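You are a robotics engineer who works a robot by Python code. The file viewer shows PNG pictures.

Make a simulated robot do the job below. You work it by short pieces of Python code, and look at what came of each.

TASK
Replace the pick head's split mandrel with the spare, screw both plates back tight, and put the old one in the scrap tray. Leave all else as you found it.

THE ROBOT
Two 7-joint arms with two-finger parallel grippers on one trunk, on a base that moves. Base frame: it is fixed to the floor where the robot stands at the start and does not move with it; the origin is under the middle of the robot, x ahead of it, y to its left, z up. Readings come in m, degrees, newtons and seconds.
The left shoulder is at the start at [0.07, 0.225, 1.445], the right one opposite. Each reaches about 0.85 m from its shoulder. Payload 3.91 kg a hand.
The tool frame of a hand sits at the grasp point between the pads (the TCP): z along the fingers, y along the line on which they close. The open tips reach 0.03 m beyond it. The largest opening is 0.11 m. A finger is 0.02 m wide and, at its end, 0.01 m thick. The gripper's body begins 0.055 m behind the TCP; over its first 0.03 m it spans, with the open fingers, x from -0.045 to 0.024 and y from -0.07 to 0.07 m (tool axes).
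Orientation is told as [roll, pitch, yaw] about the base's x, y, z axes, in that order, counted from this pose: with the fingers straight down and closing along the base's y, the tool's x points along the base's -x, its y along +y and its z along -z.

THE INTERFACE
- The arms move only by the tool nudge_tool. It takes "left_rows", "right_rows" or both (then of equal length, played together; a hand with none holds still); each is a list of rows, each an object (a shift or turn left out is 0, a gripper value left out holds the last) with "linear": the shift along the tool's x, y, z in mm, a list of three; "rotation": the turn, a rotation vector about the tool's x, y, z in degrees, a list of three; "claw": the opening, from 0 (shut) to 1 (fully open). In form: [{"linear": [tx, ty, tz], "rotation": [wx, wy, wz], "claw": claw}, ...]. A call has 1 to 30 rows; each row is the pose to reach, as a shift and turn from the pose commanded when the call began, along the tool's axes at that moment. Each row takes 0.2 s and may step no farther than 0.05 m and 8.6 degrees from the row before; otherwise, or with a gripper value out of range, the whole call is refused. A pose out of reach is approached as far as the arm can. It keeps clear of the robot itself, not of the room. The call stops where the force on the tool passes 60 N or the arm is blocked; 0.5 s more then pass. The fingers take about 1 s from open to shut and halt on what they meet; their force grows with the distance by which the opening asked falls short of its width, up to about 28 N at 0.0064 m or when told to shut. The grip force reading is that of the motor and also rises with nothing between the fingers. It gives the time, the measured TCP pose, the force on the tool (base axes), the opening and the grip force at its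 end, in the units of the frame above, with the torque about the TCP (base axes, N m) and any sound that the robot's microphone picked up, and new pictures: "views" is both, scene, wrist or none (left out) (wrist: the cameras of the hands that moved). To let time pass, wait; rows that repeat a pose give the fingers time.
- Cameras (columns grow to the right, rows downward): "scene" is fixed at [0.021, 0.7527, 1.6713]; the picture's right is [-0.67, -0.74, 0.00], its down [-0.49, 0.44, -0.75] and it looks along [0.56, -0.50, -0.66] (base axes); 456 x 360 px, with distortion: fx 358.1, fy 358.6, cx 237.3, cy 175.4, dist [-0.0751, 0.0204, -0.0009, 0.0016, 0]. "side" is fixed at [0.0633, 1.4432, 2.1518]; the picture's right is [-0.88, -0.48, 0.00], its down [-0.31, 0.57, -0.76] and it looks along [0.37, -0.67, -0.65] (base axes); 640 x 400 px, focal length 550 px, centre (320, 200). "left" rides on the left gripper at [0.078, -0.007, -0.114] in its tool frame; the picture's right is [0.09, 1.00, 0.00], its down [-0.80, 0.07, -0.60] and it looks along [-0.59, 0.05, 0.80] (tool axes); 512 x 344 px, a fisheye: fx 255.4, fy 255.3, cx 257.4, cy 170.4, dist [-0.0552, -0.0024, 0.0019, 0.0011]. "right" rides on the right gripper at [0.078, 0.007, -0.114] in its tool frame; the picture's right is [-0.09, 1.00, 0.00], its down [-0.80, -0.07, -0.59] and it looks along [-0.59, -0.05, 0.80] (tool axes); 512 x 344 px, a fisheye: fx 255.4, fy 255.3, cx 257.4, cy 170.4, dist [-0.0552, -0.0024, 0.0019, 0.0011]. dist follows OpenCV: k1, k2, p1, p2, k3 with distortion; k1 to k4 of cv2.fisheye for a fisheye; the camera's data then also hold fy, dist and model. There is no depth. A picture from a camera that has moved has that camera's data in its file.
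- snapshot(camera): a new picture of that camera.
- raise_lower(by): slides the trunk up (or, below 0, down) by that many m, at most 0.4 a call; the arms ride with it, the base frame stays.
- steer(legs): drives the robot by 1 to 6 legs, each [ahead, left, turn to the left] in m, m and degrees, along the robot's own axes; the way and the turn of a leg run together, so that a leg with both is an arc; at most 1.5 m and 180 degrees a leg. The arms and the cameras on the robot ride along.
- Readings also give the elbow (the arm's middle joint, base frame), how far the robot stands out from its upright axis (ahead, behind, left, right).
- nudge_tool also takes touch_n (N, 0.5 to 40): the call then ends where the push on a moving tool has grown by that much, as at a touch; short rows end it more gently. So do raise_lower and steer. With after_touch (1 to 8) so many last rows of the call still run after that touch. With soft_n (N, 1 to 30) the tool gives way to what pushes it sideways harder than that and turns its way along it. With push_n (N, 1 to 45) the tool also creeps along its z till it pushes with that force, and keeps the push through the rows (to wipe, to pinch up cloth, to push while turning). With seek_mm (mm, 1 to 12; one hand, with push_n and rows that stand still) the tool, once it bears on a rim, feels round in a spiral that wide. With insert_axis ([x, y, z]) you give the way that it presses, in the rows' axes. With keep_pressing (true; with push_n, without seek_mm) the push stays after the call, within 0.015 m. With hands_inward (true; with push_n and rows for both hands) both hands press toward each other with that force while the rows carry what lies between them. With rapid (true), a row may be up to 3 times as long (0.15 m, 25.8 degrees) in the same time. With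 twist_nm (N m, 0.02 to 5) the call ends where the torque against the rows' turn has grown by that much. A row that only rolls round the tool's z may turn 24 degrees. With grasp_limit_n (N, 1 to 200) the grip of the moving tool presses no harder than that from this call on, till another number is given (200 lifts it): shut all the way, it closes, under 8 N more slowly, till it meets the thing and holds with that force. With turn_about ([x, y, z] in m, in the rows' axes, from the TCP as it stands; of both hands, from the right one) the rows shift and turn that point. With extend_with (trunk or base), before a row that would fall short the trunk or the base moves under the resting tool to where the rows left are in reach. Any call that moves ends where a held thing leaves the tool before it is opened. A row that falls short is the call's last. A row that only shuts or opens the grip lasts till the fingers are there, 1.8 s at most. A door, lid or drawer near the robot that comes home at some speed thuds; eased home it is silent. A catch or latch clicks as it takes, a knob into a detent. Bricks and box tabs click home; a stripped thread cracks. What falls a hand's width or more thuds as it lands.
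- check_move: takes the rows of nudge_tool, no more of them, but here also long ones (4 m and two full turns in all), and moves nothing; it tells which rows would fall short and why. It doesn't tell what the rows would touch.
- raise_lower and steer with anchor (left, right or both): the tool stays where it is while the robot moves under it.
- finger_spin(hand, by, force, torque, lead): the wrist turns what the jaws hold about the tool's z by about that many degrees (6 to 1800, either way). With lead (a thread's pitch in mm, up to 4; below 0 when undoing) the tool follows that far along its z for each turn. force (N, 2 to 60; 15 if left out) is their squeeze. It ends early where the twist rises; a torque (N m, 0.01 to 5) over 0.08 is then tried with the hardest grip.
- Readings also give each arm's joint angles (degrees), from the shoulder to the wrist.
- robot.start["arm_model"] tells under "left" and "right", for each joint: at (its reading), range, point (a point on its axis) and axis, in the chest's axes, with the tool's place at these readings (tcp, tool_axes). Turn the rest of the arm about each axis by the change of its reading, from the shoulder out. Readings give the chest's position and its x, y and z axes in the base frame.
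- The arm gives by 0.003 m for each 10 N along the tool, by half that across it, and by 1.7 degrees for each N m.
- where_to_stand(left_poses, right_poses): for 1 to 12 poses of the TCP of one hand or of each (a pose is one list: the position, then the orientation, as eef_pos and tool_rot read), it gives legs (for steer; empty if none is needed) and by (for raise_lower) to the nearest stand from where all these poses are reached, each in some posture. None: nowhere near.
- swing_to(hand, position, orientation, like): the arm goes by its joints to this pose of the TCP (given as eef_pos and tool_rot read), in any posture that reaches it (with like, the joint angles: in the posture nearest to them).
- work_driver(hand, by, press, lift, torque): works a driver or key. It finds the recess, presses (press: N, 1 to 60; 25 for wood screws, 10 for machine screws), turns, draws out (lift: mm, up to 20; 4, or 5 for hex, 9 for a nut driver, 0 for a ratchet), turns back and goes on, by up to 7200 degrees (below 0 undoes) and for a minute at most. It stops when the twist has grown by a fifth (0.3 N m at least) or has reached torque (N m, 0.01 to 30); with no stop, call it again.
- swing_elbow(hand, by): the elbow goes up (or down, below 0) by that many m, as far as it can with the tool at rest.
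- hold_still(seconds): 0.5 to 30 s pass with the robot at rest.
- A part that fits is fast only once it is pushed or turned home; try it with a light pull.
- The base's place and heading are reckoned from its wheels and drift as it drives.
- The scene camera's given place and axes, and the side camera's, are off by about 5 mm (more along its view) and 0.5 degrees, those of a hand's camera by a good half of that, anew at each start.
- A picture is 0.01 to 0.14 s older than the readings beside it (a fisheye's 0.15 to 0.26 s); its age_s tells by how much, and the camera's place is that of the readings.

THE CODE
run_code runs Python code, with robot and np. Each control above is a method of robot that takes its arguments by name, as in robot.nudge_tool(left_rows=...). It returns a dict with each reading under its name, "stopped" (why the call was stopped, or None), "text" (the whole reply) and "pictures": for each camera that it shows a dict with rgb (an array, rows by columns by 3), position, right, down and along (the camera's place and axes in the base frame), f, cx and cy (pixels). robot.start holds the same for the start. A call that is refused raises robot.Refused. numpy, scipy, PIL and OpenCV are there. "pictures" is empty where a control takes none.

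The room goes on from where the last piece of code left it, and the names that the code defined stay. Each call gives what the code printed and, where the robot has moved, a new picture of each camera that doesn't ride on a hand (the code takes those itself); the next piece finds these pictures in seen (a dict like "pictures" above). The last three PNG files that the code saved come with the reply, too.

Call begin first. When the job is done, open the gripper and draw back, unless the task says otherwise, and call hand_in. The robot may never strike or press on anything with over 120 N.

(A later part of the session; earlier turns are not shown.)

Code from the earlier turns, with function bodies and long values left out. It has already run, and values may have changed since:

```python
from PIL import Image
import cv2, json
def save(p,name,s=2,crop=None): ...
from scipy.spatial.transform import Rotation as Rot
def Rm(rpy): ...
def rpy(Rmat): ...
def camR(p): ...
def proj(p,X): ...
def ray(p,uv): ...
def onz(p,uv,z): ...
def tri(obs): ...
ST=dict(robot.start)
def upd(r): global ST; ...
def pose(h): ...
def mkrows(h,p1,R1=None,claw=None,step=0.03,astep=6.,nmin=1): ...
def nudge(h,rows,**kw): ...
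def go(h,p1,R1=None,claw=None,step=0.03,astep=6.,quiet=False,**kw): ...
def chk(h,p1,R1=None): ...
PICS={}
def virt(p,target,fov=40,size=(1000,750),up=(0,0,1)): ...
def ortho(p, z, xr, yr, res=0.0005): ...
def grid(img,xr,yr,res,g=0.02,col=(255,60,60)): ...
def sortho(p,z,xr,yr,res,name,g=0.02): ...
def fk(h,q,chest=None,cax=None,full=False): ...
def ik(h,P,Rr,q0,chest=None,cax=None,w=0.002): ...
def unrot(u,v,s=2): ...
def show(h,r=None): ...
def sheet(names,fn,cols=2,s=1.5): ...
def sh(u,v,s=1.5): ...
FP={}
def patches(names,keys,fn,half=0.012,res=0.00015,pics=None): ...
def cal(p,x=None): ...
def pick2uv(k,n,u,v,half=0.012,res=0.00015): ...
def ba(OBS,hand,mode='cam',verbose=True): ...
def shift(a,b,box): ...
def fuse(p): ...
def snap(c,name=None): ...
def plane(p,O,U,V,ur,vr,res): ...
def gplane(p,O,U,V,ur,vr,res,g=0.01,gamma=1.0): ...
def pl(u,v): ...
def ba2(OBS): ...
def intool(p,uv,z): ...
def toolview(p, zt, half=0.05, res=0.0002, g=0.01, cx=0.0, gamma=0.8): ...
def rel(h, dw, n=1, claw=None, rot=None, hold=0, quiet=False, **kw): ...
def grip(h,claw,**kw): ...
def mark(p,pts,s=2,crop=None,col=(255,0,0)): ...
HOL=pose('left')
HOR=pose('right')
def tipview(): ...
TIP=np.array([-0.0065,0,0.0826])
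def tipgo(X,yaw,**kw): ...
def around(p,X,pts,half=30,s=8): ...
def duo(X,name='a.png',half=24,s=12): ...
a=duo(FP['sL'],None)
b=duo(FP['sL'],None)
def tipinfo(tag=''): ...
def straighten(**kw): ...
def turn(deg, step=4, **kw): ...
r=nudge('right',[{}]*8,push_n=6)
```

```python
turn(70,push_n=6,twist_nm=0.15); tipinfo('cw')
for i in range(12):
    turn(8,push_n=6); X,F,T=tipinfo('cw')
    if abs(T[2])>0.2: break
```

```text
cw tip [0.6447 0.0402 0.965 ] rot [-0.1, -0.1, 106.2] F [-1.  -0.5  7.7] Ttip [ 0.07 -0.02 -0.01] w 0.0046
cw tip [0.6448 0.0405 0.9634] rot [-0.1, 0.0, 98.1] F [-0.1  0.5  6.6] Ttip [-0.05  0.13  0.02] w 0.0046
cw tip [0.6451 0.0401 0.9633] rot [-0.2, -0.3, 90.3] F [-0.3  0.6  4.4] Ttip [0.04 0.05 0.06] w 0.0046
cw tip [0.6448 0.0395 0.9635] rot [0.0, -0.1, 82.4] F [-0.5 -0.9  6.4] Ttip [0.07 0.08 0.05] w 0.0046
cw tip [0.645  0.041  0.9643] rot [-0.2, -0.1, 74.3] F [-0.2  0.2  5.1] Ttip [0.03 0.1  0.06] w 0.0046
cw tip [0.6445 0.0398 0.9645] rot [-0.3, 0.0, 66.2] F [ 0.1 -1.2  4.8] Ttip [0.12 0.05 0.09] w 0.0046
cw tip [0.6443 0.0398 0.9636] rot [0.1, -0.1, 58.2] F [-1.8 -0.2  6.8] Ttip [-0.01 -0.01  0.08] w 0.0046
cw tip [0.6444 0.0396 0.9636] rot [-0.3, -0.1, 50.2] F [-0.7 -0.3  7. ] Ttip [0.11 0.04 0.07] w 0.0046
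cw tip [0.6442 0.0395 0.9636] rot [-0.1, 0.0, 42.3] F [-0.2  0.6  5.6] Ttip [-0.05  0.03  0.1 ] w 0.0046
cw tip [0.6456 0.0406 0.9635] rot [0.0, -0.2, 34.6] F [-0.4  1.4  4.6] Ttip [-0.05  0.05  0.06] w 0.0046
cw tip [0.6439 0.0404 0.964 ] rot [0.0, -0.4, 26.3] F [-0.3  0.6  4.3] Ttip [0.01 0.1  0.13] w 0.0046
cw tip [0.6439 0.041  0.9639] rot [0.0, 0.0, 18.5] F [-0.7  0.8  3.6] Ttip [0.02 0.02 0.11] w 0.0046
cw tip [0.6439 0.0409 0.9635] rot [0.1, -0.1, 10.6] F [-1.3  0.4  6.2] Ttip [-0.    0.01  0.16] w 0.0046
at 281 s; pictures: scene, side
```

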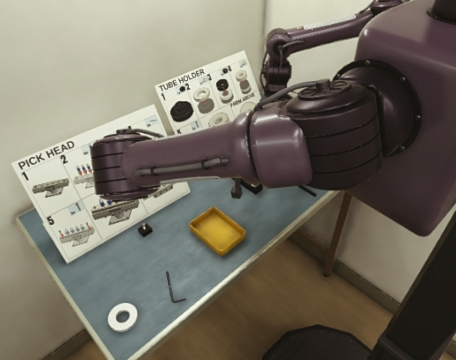

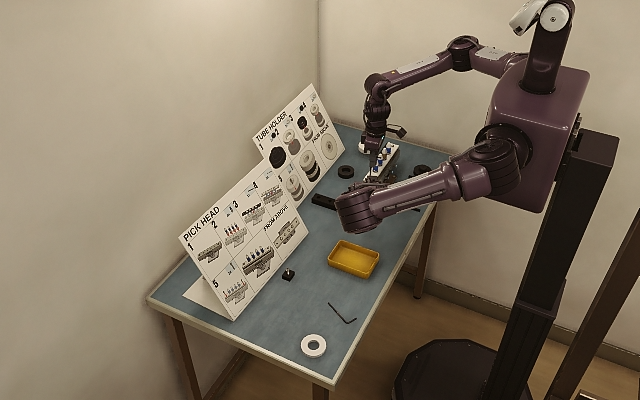

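```python
def tipinfo(tag='',sec=1.0):
    r=upd(robot.hold_still(seconds=sec)); p,Rr=pose('right')
    F=np.array(r['right_force']); T=np.array(r['right_wrist_torque'])-np.cross(Rr@TIP,F)
    print(tag,'tip',p+Rr@TIP,'rot',r['right_tool_rot'],'F',F,'Ttip',np.round(T,3),'w',r['right_grip_width'])
    return p+Rr@TIP,F,T
tipinfo('rest',3)
for i in range(12):
    turn(-10,push_n=5); X,F,T=tipinfo('ccw',2)
turn(-80,step=6,push_n=4); tipinfo('ccw')
turn(-80,step=6,push_n=4); tipinfo('ccw')
show('right')
```

```text
rest tip [0.6439 0.0409 0.9635] rot [0.1, -0.1, 10.5] F [-1.9  1.   7.3] Ttip [-0.052  0.001  0.151] w 0.0046
ccw tip [0.6453 0.0409 0.9642] rot [-0.1, -0.1, 20.1] F [-1.1  0.8  3.6] Ttip [ 0.016 -0.078  0.013] w 0.0046
ccw tip [0.6446 0.0407 0.9635] rot [-0.1, -0.3, 29.7] F [-1.4  0.   5.8] Ttip [-0.009 -0.05  -0.035] w 0.0046
ccw tip [0.6449 0.0413 0.9645] rot [-0.1, -0.2, 39.9] F [-1.3  0.4  4.2] Ttip [-0.001 -0.035 -0.028] w 0.0046
ccw tip [0.6448 0.0409 0.9625] rot [-0.2, -0.4, 49.8] F [ 0.2 -0.1  4.3] Ttip [ 0.026  0.057 -0.028] w 0.0046
ccw tip [0.6434 0.041  0.9632] rot [-0.2, -0.3, 60.1] F [-1.6  0.9  4.5] Ttip [-0.061 -0.065 -0.063] w 0.0046
ccw tip [0.6446 0.0388 0.9637] rot [0.0, -0.1, 69.8] F [-1.3  0.4  3.6] Ttip [ 0.035  0.001 -0.039] w 0.0046
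ccw tip [0.644  0.0401 0.964 ] rot [-0.1, 0.0, 79.9] F [-1.4 -0.1  6.3] Ttip [ 0.048  0.032 -0.059] w 0.0046
ccw tip [0.6453 0.0411 0.9639] rot [0.0, 0.0, 90.0] F [-1.2  0.2  3.5] Ttip [-0.019 -0.039 -0.008] w 0.0046
ccw tip [0.6452 0.0403 0.9632] rot [-0.2, -0.3, 100.2] F [-1.1  1.3  7. ] Ttip [ 0.005  0.013 -0.026] w 0.0046
ccw tip [0.6445 0.0402 0.9645] rot [-0.3, -0.1, 110.1] F [-0.9  1.   4.8] Ttip [-0.003 -0.023 -0.004] w 0.0046
ccw tip [0.6435 0.041  0.9641] rot [0.1, -0.1, 119.9] F [-1.3  0.1  7. ] Ttip [0.012 0.019 0.023] w 0.0046
ccw tip [0.6441 0.0409 0.9649] rot [-0.1, 0.0, 129.8] F [-0.9  0.4  3.1] Ttip [ 0.041  0.003 -0.003] w 0.0046
ccw tip [0.6448 0.0397 0.9646] rot [0.1, 0.2, -149.9] F [-1.6  0.9  2.2] Ttip [ 0.033 -0.054 -0.   ] w 0.0046
ccw tip [0.6445 0.0407 0.9639] rot [0.0, -0.3, -70.1] F [-0.9  0.2  4.7] Ttip [-0.006 -0.043 -0.005] w 0.0046
right t 328.6 pos [0.6421, 0.0472, 1.0465] rot [0.0, -0.3, -70.1] F [-0.9, 0.2, 4.7] T [-0.02, 0.02, -0.01] w 0.0046 gf 27.7 stop None
    q [104.7, 21.7, -141.2, 87.2, -45.0, 15.2, -134.4] elb [0.4695, -0.0945, 1.5009] | [330.0, -40.0]
    !! stops so far: 1
at 329 s; pictures: scene, side
```

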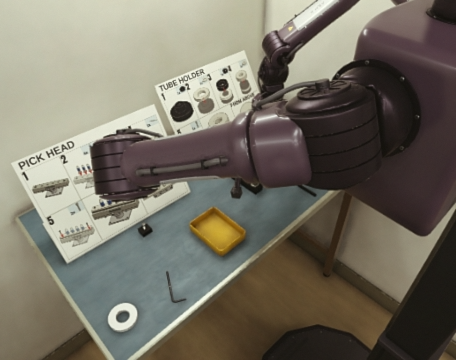

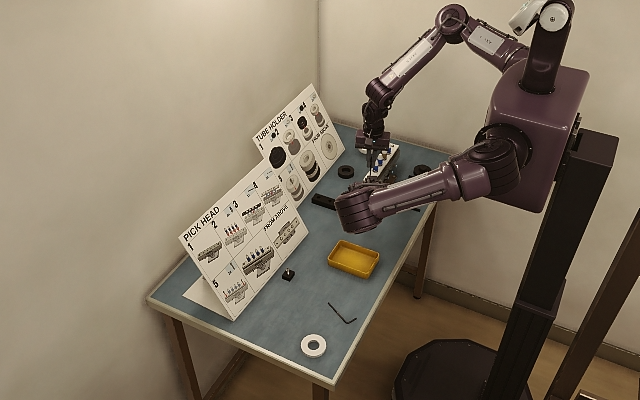

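```python
rel('right',[0,0,15],5)
X=FP['sL']+[0,0,0.065]
tipgo(X,290,quiet=True)
tipgo(X,160,astep=8,quiet=True)
tipgo(FP['sR']+[0,0,0.065],30,astep=8,quiet=True)
tipgo(FP['sR']+[0,0,0.012],30,step=0.01)
rel('right',[0,0,-8],8,hold=1)
duo(FP['sR'],half=18,s=16);
```

```text
right t 330.0 pos [0.6426, 0.0466, 1.0616] rot [0.0, -0.3, -70.2] F [-0.8, -0.6, -1.1] T [-0.02, 0.01, -0.01] w 0.0046 gf 27.8 stop None
    q [102.3, 26.4, -132.7, 87.4, -53.3, 12.1, -138.9] elb [0.4626, -0.1167, 1.4894] | [330.0, -40.0]
    !! stops so far: 1
right t 340.7 pos [0.6446, -0.1776, 1.0626] rot [0.0, 0.2, 29.9] F [-0.5, 0.2, -0.9] T [0.01, 0.0, 0.0] w 0.0046 gf 28.3 stop None
    q [89.0, 54.4, -112.4, 73.3, -67.5, 5.7, 80.3] elb [0.3819, -0.2279, 1.4348] | [100.0, -260.0]
    !! stops so far: 1
right t 342.5 pos [0.6464, -0.1765, 1.0535] rot [0.0, 0.3, 29.9] F [0.4, -0.2, -0.4] T [-0.02, -0.01, -0.02] w 0.0046 gf 27.5 stop None
    q [87.8, 53.9, -112.5, 72.4, -66.4, 5.7, 80.1] elb [0.3819, -0.2244, 1.4305] | [100.0, -260.0]
    !! stops so far: 1
tip [ 0.6516 -0.1748  0.9711] F [-0.3, 0.7, -1.0] T [0.01, 0.0, -0.01] w 0.0046
at 344 s; pictures: scene, side, a.png
```

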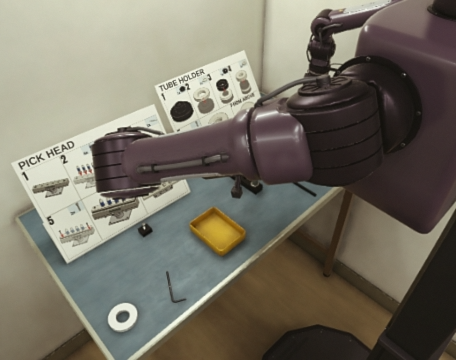

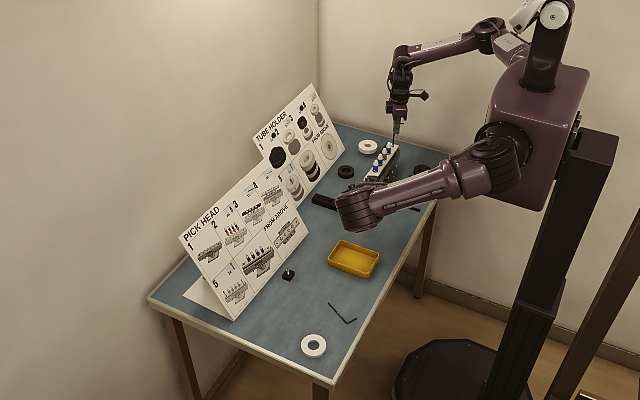

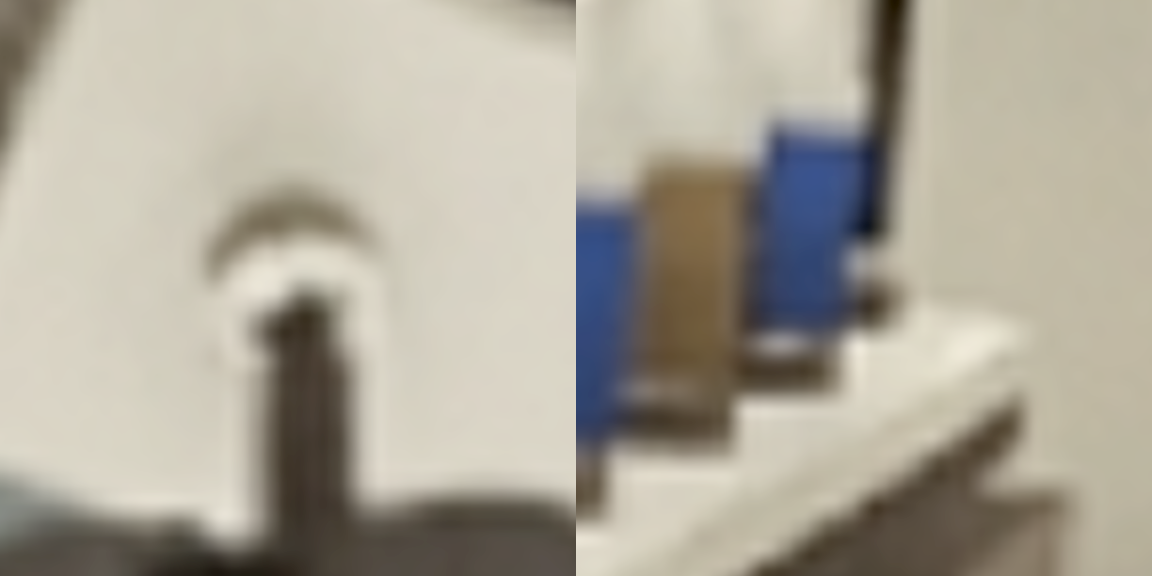

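```python
r=nudge('right',[{'linear':[0,-0.5,0.6*i]} for i in range(1,15)],touch_n=3); print(r['stopped'])
tipinfo('touch')
r=nudge('right',[{}]*6,push_n=4); tipinfo('push')
a=duo(FP['sR'],None,half=18,s=16)
for i in range(7):
    turn(-8,step=2,push_n=4); X,F,T=tipinfo('ccw',2)
    if X[2]<0.965: break
b=duo(FP['sR'],None,half=18,s=16)
Image.fromarray(np.vstack([a,b])).save('a.png')
```

```text
stopped in row 11 (right hand): the force on the tool changed by as much as was asked; the commanded pose now lies on the row's line, as far along as the tool got
touch tip [ 0.6516 -0.1746  0.9682] rot [0.0, 0.2, 29.9] F [1.4 0.4 0. ] Ttip [-0.053  0.136 -0.008] w 0.0046
push tip [ 0.6505 -0.1754  0.9661] rot [-0.1, 0.3, 29.9] F [-0.1 -0.7  2.5] Ttip [ 0.021  0.025 -0.027] w 0.0046
tip [ 0.6513 -0.1756  0.9661] F [-1.1, -0.6, 2.9] T [-0.02, 0.04, 0.0] w 0.0046
ccw tip [ 0.6504 -0.1745  0.9666] rot [0.4, 0.2, 37.9] F [-0.4 -0.3  4.3] Ttip [0.016 0.047 0.01 ] w 0.0046
ccw tip [ 0.6518 -0.1764  0.9663] rot [0.1, 0.5, 45.7] F [-1.1 -0.7  3. ] Ttip [ 0.025 -0.079  0.008] w 0.0046
ccw tip [ 0.6518 -0.1762  0.9663] rot [-0.1, 0.4, 54.0] F [ 0.9 -1.1  3.6] Ttip [-0.006  0.087 -0.022] w 0.0046
ccw tip [ 0.6513 -0.1759  0.9635] rot [0.4, 0.3, 61.6] F [ 0.5  0.2 -0.2] Ttip [-0.045  0.051 -0.018] w 0.0046
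tip [ 0.6515 -0.1756  0.9638] F [-0.4, -0.4, 1.3] T [-0.02, -0.02, 0.01] w 0.0046
at 364 s; pictures: scene, side, a.png
```

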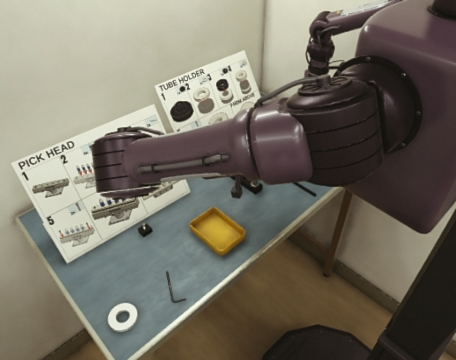

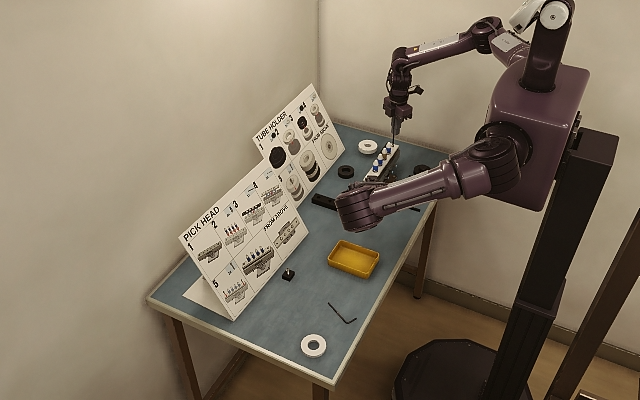

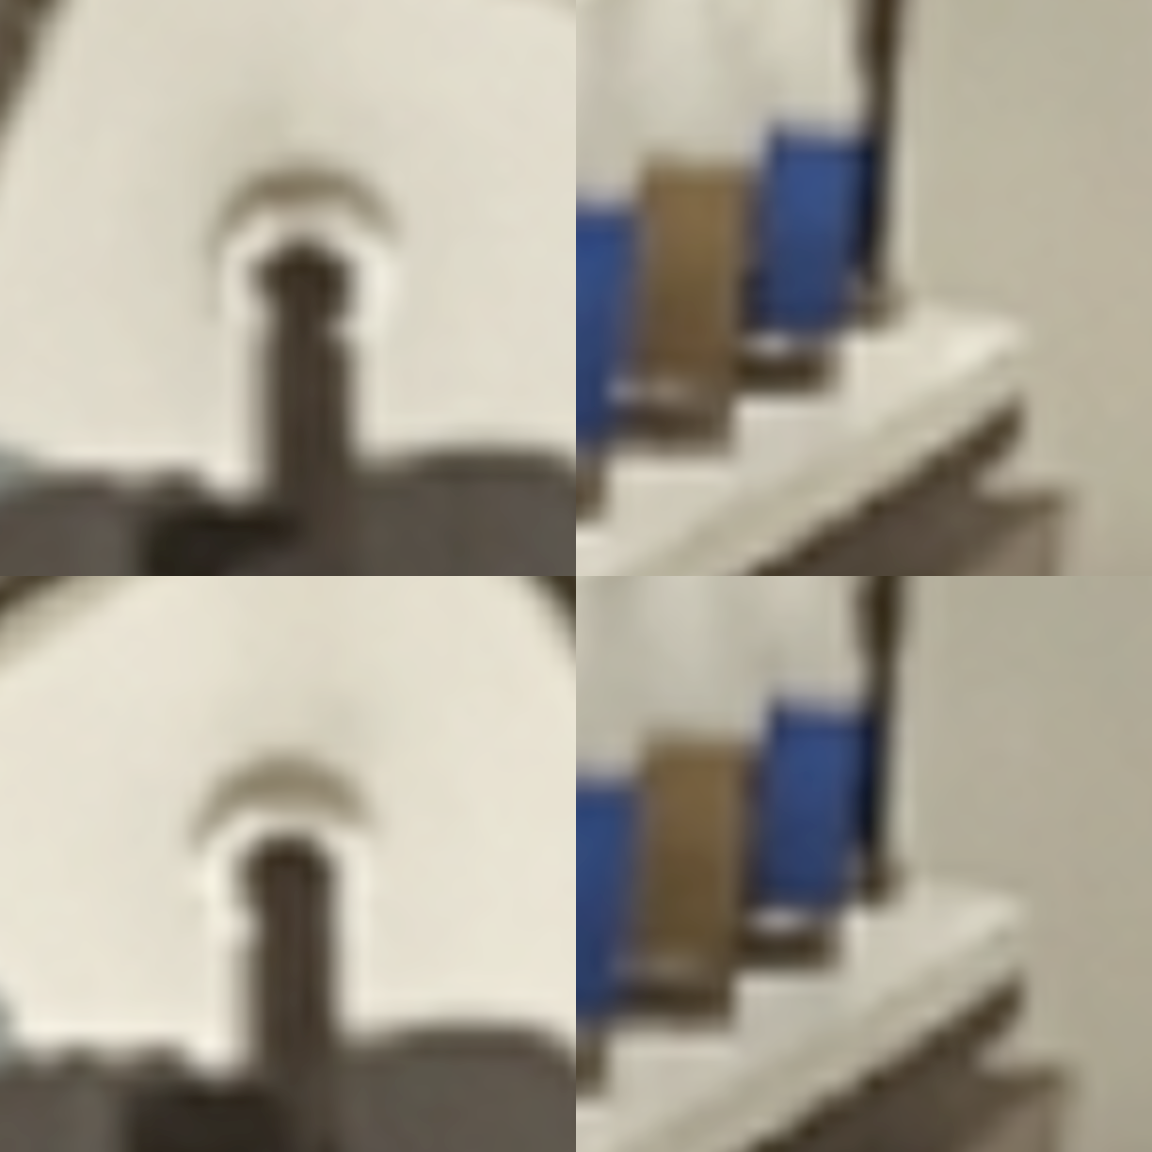

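```python
r=nudge('right',[{}]*6,push_n=5); tipinfo('push')
for i in range(8):
    turn(-5,step=2.5,push_n=5); X,F,T=tipinfo('ccw',3)
for i in range(10):
    turn(-10,push_n=5); X,F,T=tipinfo('ccw',3)
```

```text
push tip [ 0.6512 -0.1758  0.9635] rot [0.5, 0.4, 61.6] F [-0.1 -1.7  5.9] Ttip [0.088 0.045 0.033] w 0.0046
ccw tip [ 0.6515 -0.1759  0.9635] rot [0.2, 0.0, 66.6] F [-0.3 -0.8  4.9] Ttip [-0.014 -0.023 -0.04 ] w 0.0046
ccw tip [ 0.6525 -0.1754  0.9629] rot [0.1, 0.2, 71.7] F [-0.6 -0.7  4.7] Ttip [-0.    -0.041 -0.022] w 0.0046
ccw tip [ 0.6524 -0.1753  0.9629] rot [0.2, 0.2, 76.5] F [-0.5 -2.1  4.2] Ttip [ 0.128 -0.026 -0.021] w 0.0046
ccw tip [ 0.6516 -0.1755  0.9632] rot [0.3, 0.4, 81.8] F [-0.2 -1.4  4.1] Ttip [ 0.041  0.015 -0.081] w 0.0046
ccw tip [ 0.6516 -0.176   0.9641] rot [0.2, 0.3, 86.6] F [-0.4 -1.6  5.2] Ttip [ 0.061  0.027 -0.032] w 0.0046
ccw tip [ 0.6515 -0.1761  0.9641] rot [0.1, 0.2, 91.8] F [ 0.  -1.2  5.2] Ttip [ 0.027  0.008 -0.   ] w 0.0046
ccw tip [ 0.6509 -0.1737  0.9628] rot [0.1, 0.2, 96.8] F [-0.2 -1.5  4.7] Ttip [ 0.085  0.009 -0.013] w 0.0046
ccw tip [ 0.6519 -0.1743  0.9626] rot [0.0, 0.3, 101.8] F [-0.6 -2.3  5.4] Ttip [ 0.108 -0.036 -0.066] w 0.0046
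ccw tip [ 0.6516 -0.1754  0.9629] rot [0.1, 0.1, 111.8] F [-0.4 -1.1  5.7] Ttip [ 0.018  0.023 -0.045] w 0.0046
ccw tip [ 0.6523 -0.1755  0.9632] rot [0.2, 0.0, 121.8] F [-0.3 -1.9  5. ] Ttip [ 0.07  -0.013 -0.009] w 0.0046
ccw tip [ 0.6523 -0.1752  0.9634] rot [0.3, 0.1, 131.6] F [ 0.1 -0.3  4.9] Ttip [-0.037  0.036  0.029] w 0.0046
ccw tip [ 0.6523 -0.1767  0.9639] rot [0.5, 0.0, 141.7] F [-0.7 -0.4  2.7] Ttip [ 0.004 -0.073 -0.025] w 0.0046
ccw tip [ 0.6512 -0.1748  0.9631] rot [0.1, 0.0, 151.7] F [-0.2  0.   6.6] Ttip [-0.1   -0.025 -0.001] w 0.0046
ccw tip [ 0.6513 -0.1753  0.9638] rot [0.4, -0.2, 161.8] F [-1.  -1.8  5.5] Ttip [ 0.08  -0.089 -0.034] w 0.0046
ccw tip [ 0.6514 -0.1747  0.9643] rot [0.2, -0.1, 171.8] F [ 0.4 -1.8  6.4] Ttip [ 0.034 -0.009  0.018] w 0.0046
ccw tip [ 0.6509 -0.1755  0.9632] rot [0.0, -0.1, -178.2] F [ 0.1 -1.   4.5] Ttip [ 0.034 -0.002 -0.007] w 0.0046
ccw tip [ 0.6513 -0.1748  0.9631] rot [0.3, -0.5, -168.2] F [-0.6 -0.7  5.5] Ttip [-0.012 -0.038 -0.004] w 0.0046
ccw tip [ 0.6502 -0.1743  0.9649] rot [0.1, -0.1, -158.2] F [ 0.3 -1.1  4.6] Ttip [ 0.083  0.027 -0.038] w 0.0046
at 437 s; pictures: scene, side
```

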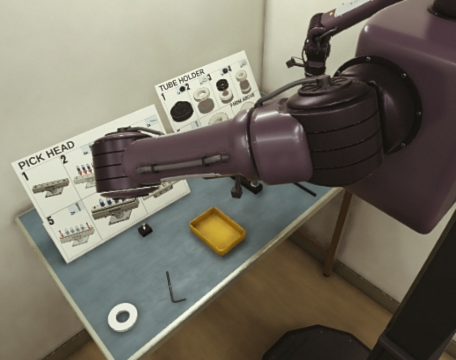

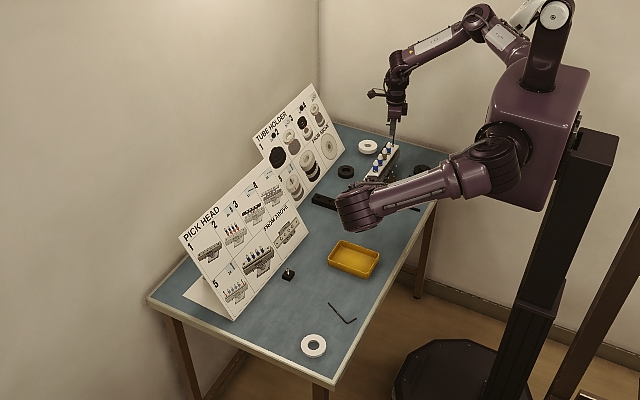

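```python
def tq(tag='',n=10):
    Ts=[];Fs=[]
    for i in range(n):
        r=upd(robot.hold_still(seconds=0.5)); p,Rr=pose('right')
        F=np.array(r['right_force']); Ts.append(np.array(r['right_wrist_torque'])-np.cross(Rr@TIP,F)); Fs.append(F)
    Ts=np.array(Ts); print(tag,'yaw %.1f'%(rpy(Rr)[2]%360),'tipz %.4f'%(p+Rr@TIP)[2],'F',np.round(np.mean(Fs,0),1),'Tz %.3f +- %.3f'%(Ts[:,2].mean(),Ts[:,2].std()/np.sqrt(n)),'w',r['right_grip_width'])
    return Ts[:,2].mean()
for d in (40,30,20,20,20,14):
    turn(d,push_n=5); tq('cw')
```

```text
cw yaw 162.2 tipz 0.9644 F [ 1.1 -1.1  3.5] Tz -0.000 +- 0.005 w 0.0046
cw yaw 131.7 tipz 0.9642 F [ 0.6 -1.   5.6] Tz -0.016 +- 0.005 w 0.0046
cw yaw 111.7 tipz 0.9644 F [ 0.4 -1.2  5.4] Tz 0.011 +- 0.004 w 0.0046
cw yaw 91.8 tipz 0.9636 F [-0.  -1.1  5.8] Tz 0.019 +- 0.005 w 0.0046
cw yaw 71.8 tipz 0.9637 F [ 0.1 -0.4  3.6] Tz 0.031 +- 0.004 w 0.0046
cw yaw 57.9 tipz 0.9638 F [-0.4 -0.4  3.2] Tz 0.039 +- 0.012 w 0.0046
at 477 s; pictures: scene, side
```

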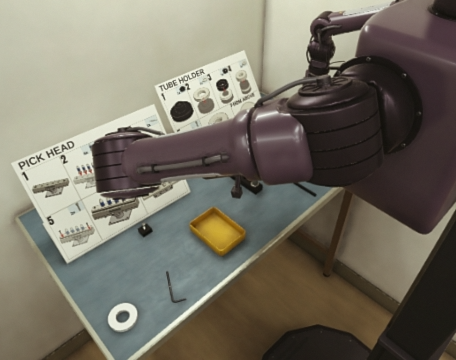

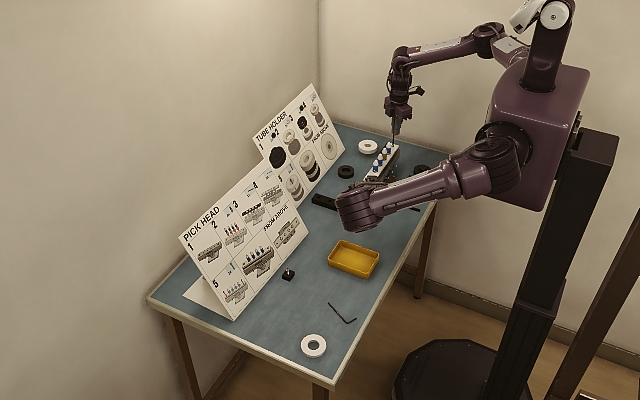

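```python
for i in range(3): turn(-80,step=6,push_n=4)
tipinfo('ccw')
rel('right',[0,0,15],5,quiet=True)
tipgo(FP['sR']+[0,0,0.065],298,quiet=True)
tipgo([0.60,-0.08,1.04],200,astep=8)
# left to the waiting place behind the handover pose
pl0,Rl0=HOL; Rl0=Rm([0,-90,-70])
go('left',pl0-Rl0[:,2]*0.06,Rl0,claw=0.2,step=0.02)
go('right',HOR[0],[0,0,200],step=0.02)
pL=snap('left'); pR=snap('right')
tp=pR['tcp']+pR['R']@TIP
print('tip in left frame',pL['R'].T@(tp-pL['tcp'])*1000)
Image.fromarray(np.hstack([mark(pL,[tp,pL['tcp']+pL['R']@[0.0257,0,0.0873]],4,(200,40,320,200)),mark(pR,[tp],4,(200,40,320,200))])).save('a.png')
```

```text
ccw tip [ 0.651  -0.1752  0.9646] rot [0.0, -0.2, -62.4] F [ 0.6 -0.9  4.2] Ttip [-0.     0.033 -0.021] w 0.0046
right t 495.0 pos [0.603, -0.0773, 1.1227] rot [0.0, -0.2, -160.0] F [0.3, -1.0, -0.8] T [-0.02, -0.01, -0.01] w 0.0046 gf 27.7 stop None
    q [101.5, 55.2, -116.6, 97.7, -72.2, 4.2, -68.3] elb [0.3769, -0.2355, 1.4773] | [240.0, -110.0]
    !! stops so far: 1
left t 496.7 pos [0.5227, 0.2694, 1.0553] rot [30.4, -89.7, -100.3] F [-0.4, 0.0, -0.3] T [-0.02, -0.02, 0.02] w 0.0535 gf 0.0 stop None
    q [48.6, 48.8, -116.7, 94.0, 40.6, 29.4, 55.4] elb [0.3431, 0.6692, 1.3016] | [240.0, -180.0]
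    !! stops so far: 1
right t 500.6 pos [0.557, 0.1862, 1.1075] rot [0.1, 0.2, -159.9] F [-0.2, 0.6, 0.0] T [0.01, -0.03, -0.01] w 0.0046 gf 28.4 stop None
    q [96.3, 18.7, -111.2, 99.9, -69.9, 2.1, -29.4] elb [0.4809, -0.0761, 1.4728] | [200.0, -160.0]
    !! stops so far: 1
tip in left frame [29.4913 -3.0596 91.6106]
at 502 s; pictures: scene, side, a.png
```

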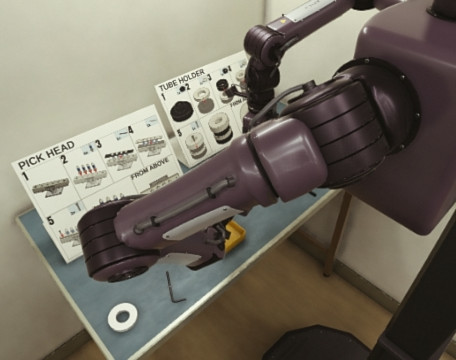

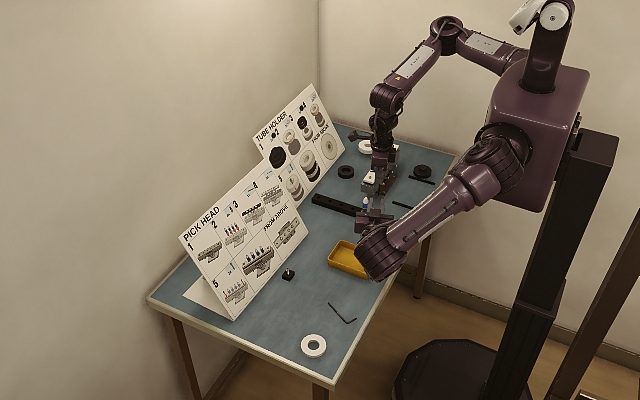

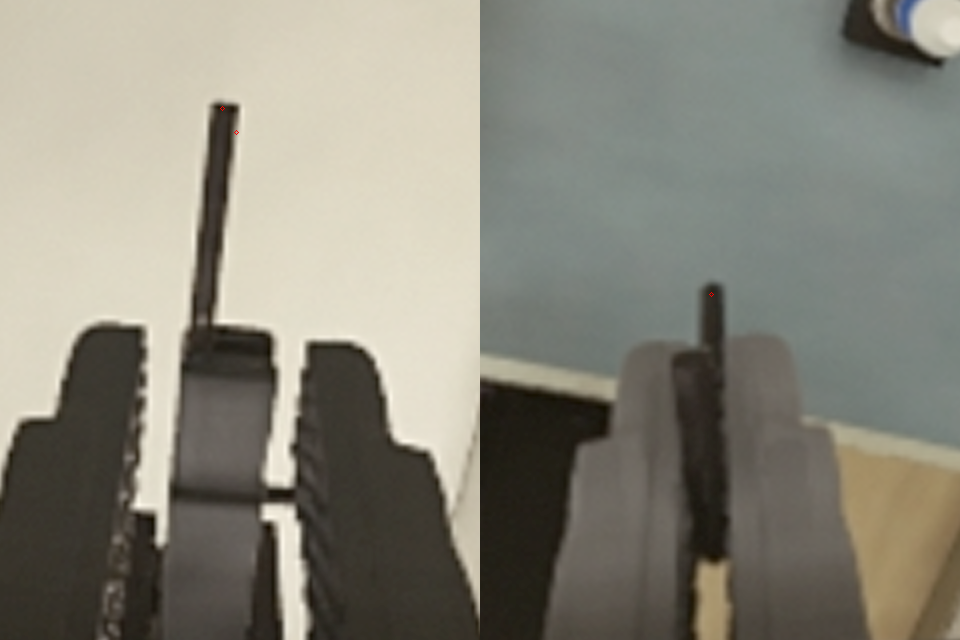

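```python
nudge('left',[{'linear':[4.5*i/4,-2.7*i/4,10*i]} for i in range(1,5)])
r=nudge('left',[{'linear':[0,0,31.6*i/6]} for i in range(1,7)],touch_n=4); show('left',r)
pL=snap('left'); pR=snap('right'); tp=pR['tcp']+pR['R']@TIP
print('tip in left frame',pL['R'].T@(tp-pL['tcp'])*1000)
Image.fromarray(np.hstack([toolview(pL,0.020,0.04,0.00012,0.005),cv2.resize(mark(pR,[tp],4,(200,60,320,180)),(667,667))])).save('a.png')
```

```text
left t 505.2 pos [0.5425, 0.2007, 1.049] rot [-82.5, -90.0, 12.5] F [-0.2, -0.4, -0.8] T [0.02, 0.01, 0.02] w 0.0227 gf 0.0 stop None
    q [47.7, 37.7, -114.0, 88.0, 39.0, 23.4, 56.2] elb [0.3682, 0.6209, 1.2735] | [240.0, -190.0]
    !! stops so far: 1
tip in left frame [21.5372  2.1074 18.4578]
at 506 s; pictures: scene, side, a.png
```

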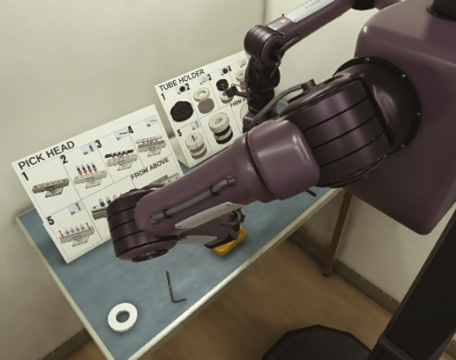

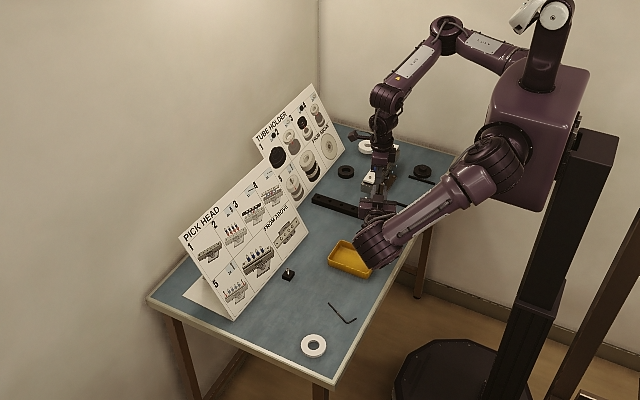

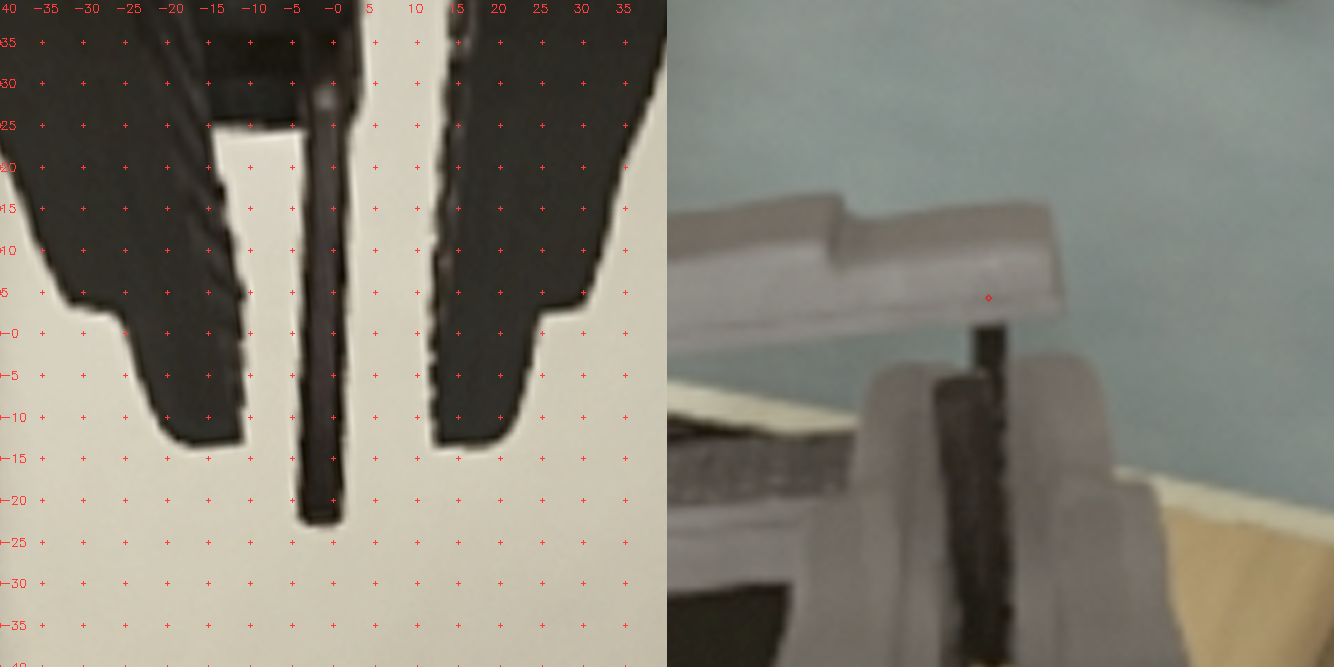

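```python
nudge('left',[{'linear':[-2,1.5,0],'claw':0.1}]*2)
grip('left',0.0,grasp_limit_n=16)
pL=snap('left'); pR=snap('right'); show('right')
HOL2=(pL['tcp'].copy(),pL['R'].copy()); HOR2=(pR['tcp'].copy(),pR['R'].copy())
print('tip in left frame',pL['R'].T@(pR['tcp']+pR['R']@TIP-pL['tcp'])*1000)
if 0.003<ST['left_grip_width']<0.007:
    grip('right',0.25)
    rel('right',[0,0,65],7)
pL=snap('left'); pR=snap('right')
Image.fromarray(np.hstack([toolview(pL,0.020,0.04,0.00012,0.005),cv2.resize(mark(pR,[],4,(200,40,320,160)),(667,667))])).save('a.png')
```

```text
left t 508.9 pos [0.5448, 0.2017, 1.049] rot [36.4, -89.7, -106.4] F [-1.5, -0.6, -0.7] T [-0.01, -0.12, 0.01] w 0.0049 gf 17.1 stop None
    q [48.1, 37.9, -113.8, 88.2, 38.4, 23.4, 56.1] elb [0.3676, 0.6224, 1.2792] | [240.0, -190.0]
    !! stops so far: 1
right t 509.9 pos [0.558, 0.1863, 1.1087] rot [0.1, 0.2, -160.0] F [2.1, 0.8, 0.7] T [-0.03, -0.01, 0.0] w 0.0046 gf 28.0 stop None
    q [96.2, 18.7, -111.3, 99.9, -69.9, 2.0, -29.4] elb [0.484, -0.0744, 1.4716] | [200.0, -160.0]
    !! stops so far: 1
tip in left frame [23.3245  0.5266 19.1296]
right t 510.9 pos [0.5569, 0.1848, 1.1084] rot [0.1, 0.1, -159.9] F [-0.7, -0.6, 0.3] T [-0.01, 0.03, 0.0] w 0.0276 gf 0.1 stop None
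    q [96.2, 18.7, -111.3, 99.9, -69.9, 2.0, -29.5] elb [0.479, -0.0754, 1.4712] | [200.0, -160.0]
    !! stops so far: 1
right t 512.7 pos [0.5582, 0.184, 1.1753] rot [0.1, 0.2, -159.9] F [0.1, -0.1, -0.3] T [0.02, 0.02, -0.01] w 0.0276 gf 0.0 stop None
    q [108.8, 18.8, -113.1, 104.6, -69.3, 12.5, -25.5] elb [0.4679, -0.0756, 1.5319] | [200.0, -160.0]
    !! stops so far: 1
at 514 s; pictures: scene, side, a.png
```

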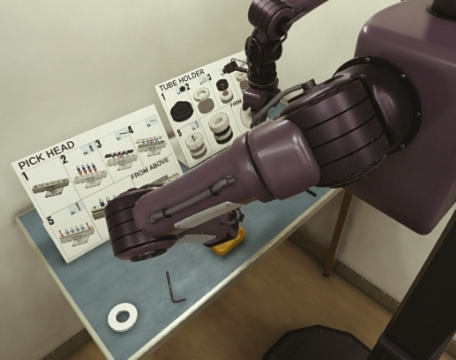

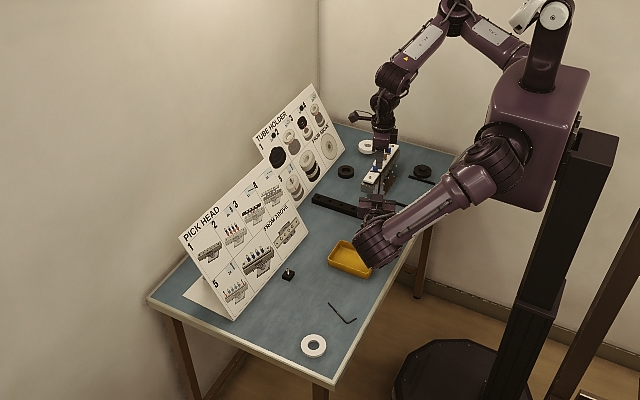

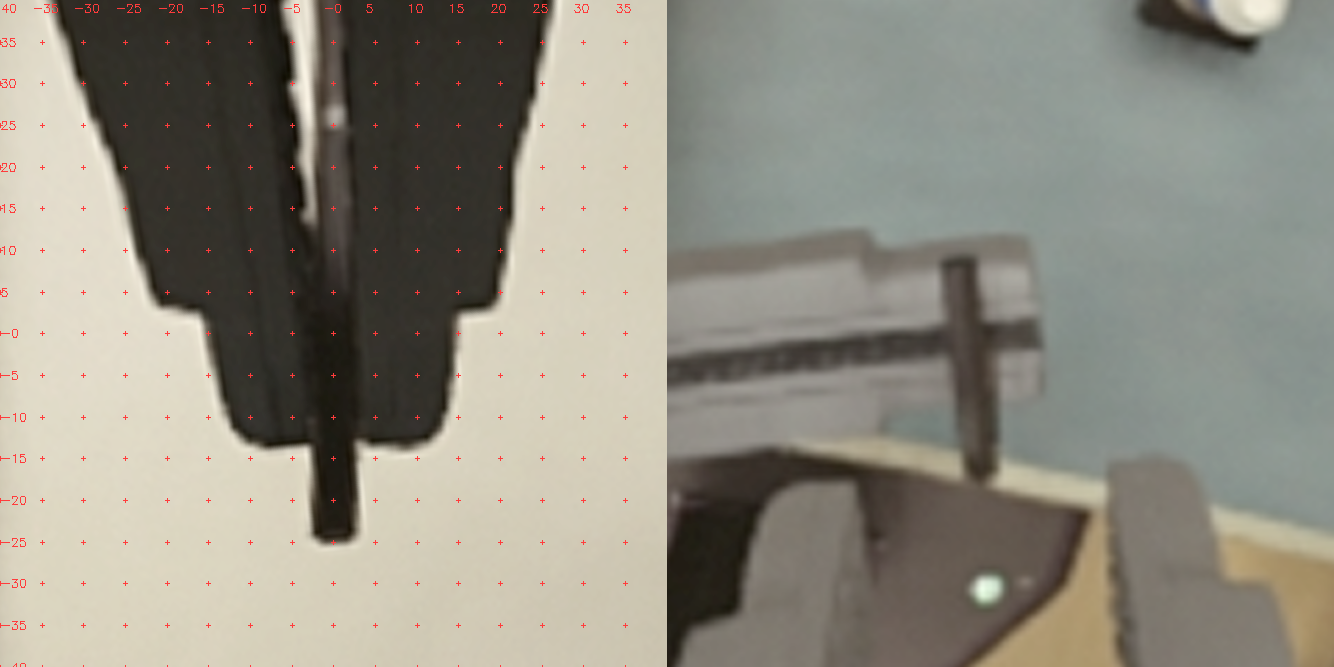

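```python
go('right',[0.56,0.0,1.12],[0,0,120],astep=8,claw=0.25,quiet=True)
go('left',[0.55,0.20,1.03],[0,-55,-60],step=0.02,astep=4)
b1,e=tri([(cal(PICS['t2']),unrot(608,475)),(cal(PICS['c2']),sh(1066,177)),(cal(PICS['c6']),sh(1413,1072))]); print(b1,e)
b2,e=tri([(cal(PICS['t2']),unrot(662,466)),(cal(PICS['c2']),sh(1032,182)),(cal(PICS['c6']),sh(1441,1077))]); print(b2,e)
FP['b1'],FP['b2']=b1,b2
go('right',[0.65,-0.15,1.07],[0,0,60],astep=8,quiet=True)
print(robot.where_to_stand(right_poses=[[b1[0],b1[1],0.905,0,0,60],[b2[0],b2[1],0.905,0,0,60],[b2[0],b2[1],1.06,0,0,60]])['text'])
```

```text
left t 519.1 pos [0.5495, 0.1996, 1.0312] rot [0.0, -55.2, -60.1] F [-0.1, -0.5, -0.5] T [0.03, 0.0, 0.02] w 0.0049 gf 17.5 stop None
    q [62.8, 40.3, -114.8, 106.5, 6.7, -17.4, 63.5] elb [0.4013, 0.6326, 1.3299] | [250.0, -180.0]
    !! stops so far: 1
[ 0.7114 -0.2547  0.8668] [[-0.3, -1.4], [0.8, 0.3], [0.7, -0.5]]
[ 0.7126 -0.2906  0.8692] [[0.3, -0.7], [-0.9, 1.6], [-0.8, 0.4]]
legs: [[0.075, -0.075, 0.0]]
by: -0.2
at 522 s; pictures: scene, side
```

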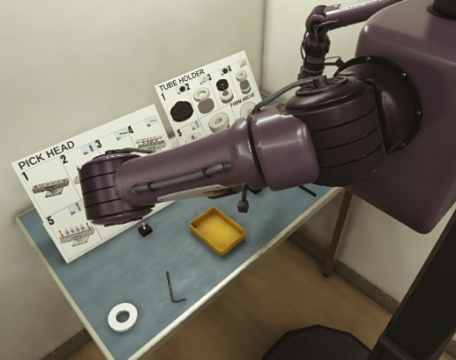

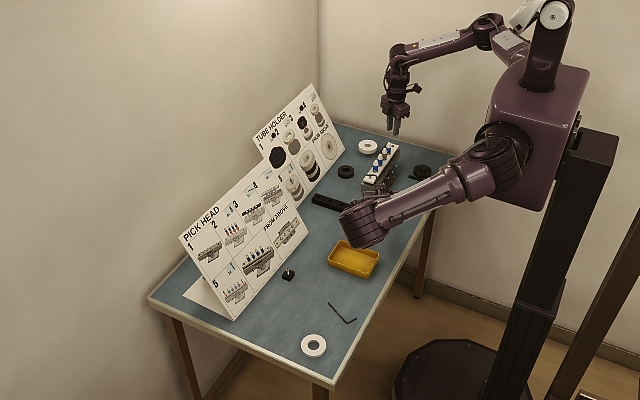

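```python
SL=np.array([0.6444,0.0404,0.9672]); SR=np.array([0.6515,-0.1753,0.9668])
go('right',[SL[0],SL[1],1.06],[0,0,90],claw=0.2,quiet=True)
go('right',[SL[0],SL[1],1.005],[0,0,90],claw=0.2,step=0.012)
def selfview(X,z=None,half=0.025,res=0.0001):
    p=snap('right'); zt=p['tcp'][2]-(X[2] if z is None else z)
    print('tcp',p['tcp'],'target in tool',np.round(p['R'].T@(X-p['tcp'])*1000,1))
    return toolview(p,zt,half,res,0.005)
def sideview(X,half=0.025,res=0.0001):
    c=cal(snap('left')); d=X-c['position']; d[2]=0; d/=np.linalg.norm(d); Uv=np.cross(d,[0,0,1])
    return gplane(c,[X[0],X[1],0],Uv,[0,0,1],(-half,half),(X[2]-half,X[2]+half),res,0.005)
def both(X,name='a.png',half=0.025,res=0.0001):
    a=selfview(X,None,half,res); b=sideview(X,half,res); n=min(len(a),len(b))
    im=np.hstack([a[:n],b[:n]])
    if name: Image.fromarray(im).save(name)
    return im
both(SL);
```

```text
right t 525.3 pos [0.6448, 0.0411, 1.0052] rot [-0.1, -0.1, 90.2] F [0.2, 0.1, -0.3] T [-0.03, -0.03, -0.01] w 0.0224 gf 0.1 stop None
    q [85.8, 29.4, -118.4, 77.8, -59.2, 2.3, 50.0] elb [0.4598, -0.1261, 1.4178] | [140.0, -230.0]
    !! stops so far: 1
tcp [0.6449 0.0419 1.0058] target in tool [ 1.5  0.6 38.6]
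at 526 s; pictures: scene, side, a.png
```

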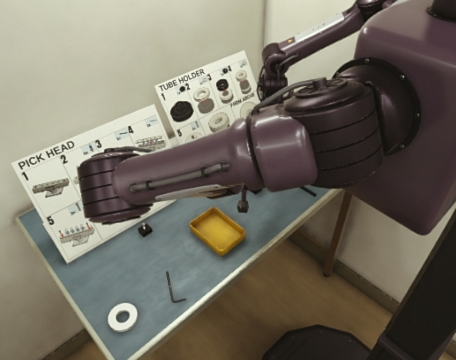

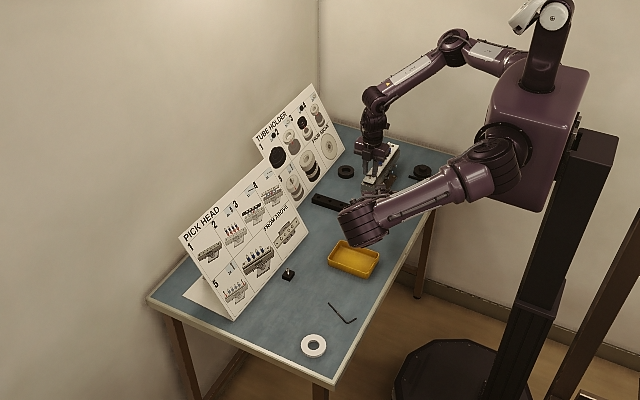

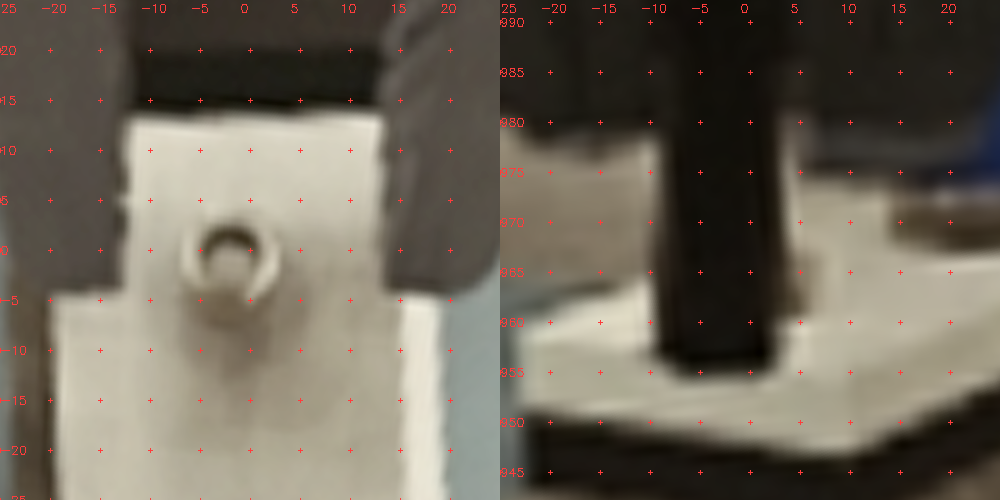

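```python
go('left',[0.55,0.20,1.04],[0,-65,-60],step=0.02,astep=4,quiet=True)
nudge('right',[{'linear':[0.7,1.8,4]},{'linear':[0.7,1.8,9]}])
r=rel('right',[0,0,-9],12,touch_n=3)
rel('right',[0,0,1.0],1,quiet=True)
both(SL);
```

```text
right t 531.0 pos [0.6426, 0.0395, 0.9895] rot [-0.1, -0.1, 90.2] F [-1.1, 0.2, 0.5] T [0.01, 0.04, -0.03] w 0.0224 gf 0.0 stop stopped in row 10 (right hand): the force on the tool changed by as much as was asked; the commanded pose now lies on the row's line, as far along as the tool got
    q [84.0, 29.0, -118.7, 76.6, -57.7, 1.6, 49.4] elb [0.4585, -0.1257, 1.4091] | [140.0, -230.0]
    !! stops so far: 1
    !! stopped in row 10 (right hand): the force on the tool changed by as much as was asked; the commanded pose now lies on the row's line, as far along as the tool got
tcp [0.643  0.0404 0.9938] target in tool [-0.  -1.3 26.6]
at 533 s; pictures: scene, side, a.png
```

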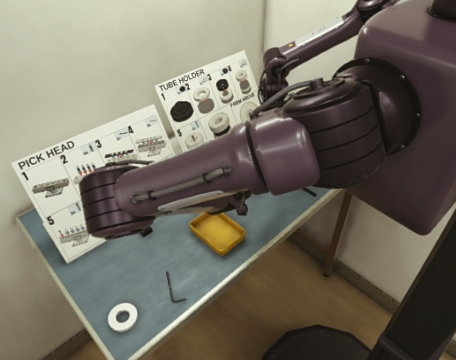

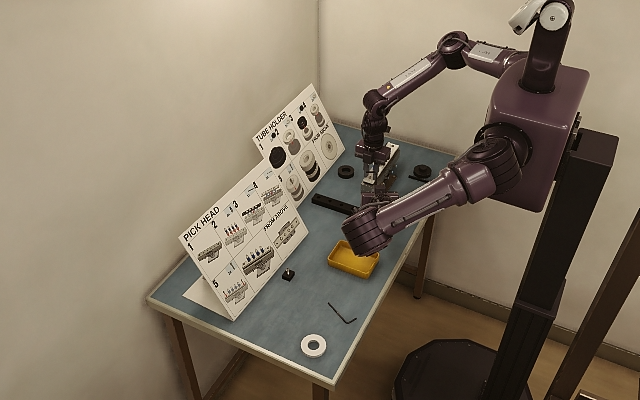

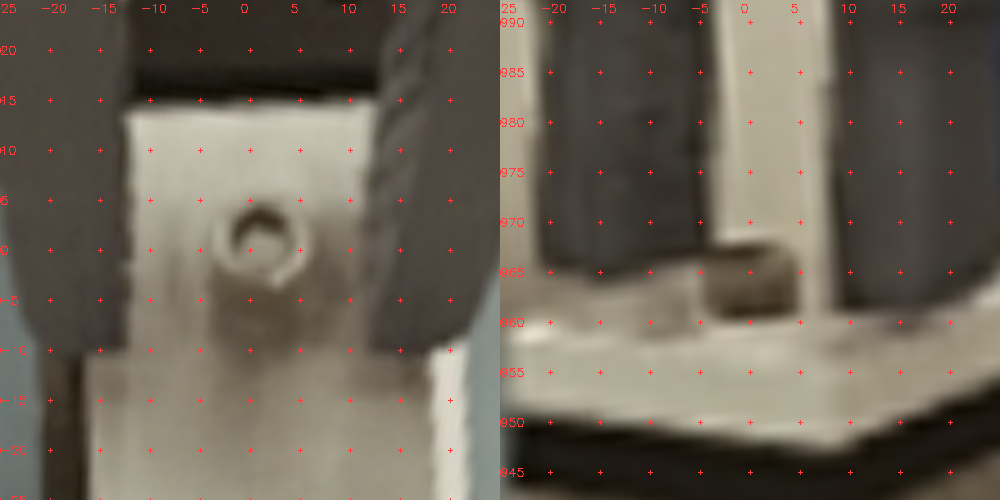

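```python
nudge('right',[{'linear':[-0.3,-1.0,0.5]}]*2); show('right')
r=upd(robot.finger_spin(hand='right',by=-720,force=15,lead=-1.0)); show('right',r)
both(SL+[0,0,0.002]);
```

```text
right t 533.8 pos [0.6442, 0.0392, 0.9922] rot [-0.1, -0.1, 90.2] F [0.9, 0.0, -0.5] T [0.0, -0.01, -0.02] w 0.0224 gf 0.0 stop None
    q [84.1, 29.0, -118.6, 76.4, -58.0, 1.8, 49.3] elb [0.4606, -0.1243, 1.4089] | [140.0, -230.0]
    !! stops so far: 1
right t 579.8 pos [0.6453, 0.0414, 0.9974] rot [-0.1, 0.0, -89.1] F [0.1, -0.1, -0.1] T [-0.03, 0.0, 0.0] w 0.0158 gf 0.0 stop None
    q [85.2, 28.8, -119.3, 76.9, -58.1, 2.7, -131.0] elb [0.4588, -0.1251, 1.4136] | None
    !! stops so far: 1
    !! fingers rolled: -720.0
    !! strokes: 5
tcp [0.6443 0.04   0.9978] target in tool [ 0.4  0.1 28.6]
at 581 s; pictures: scene, side, a.png
```

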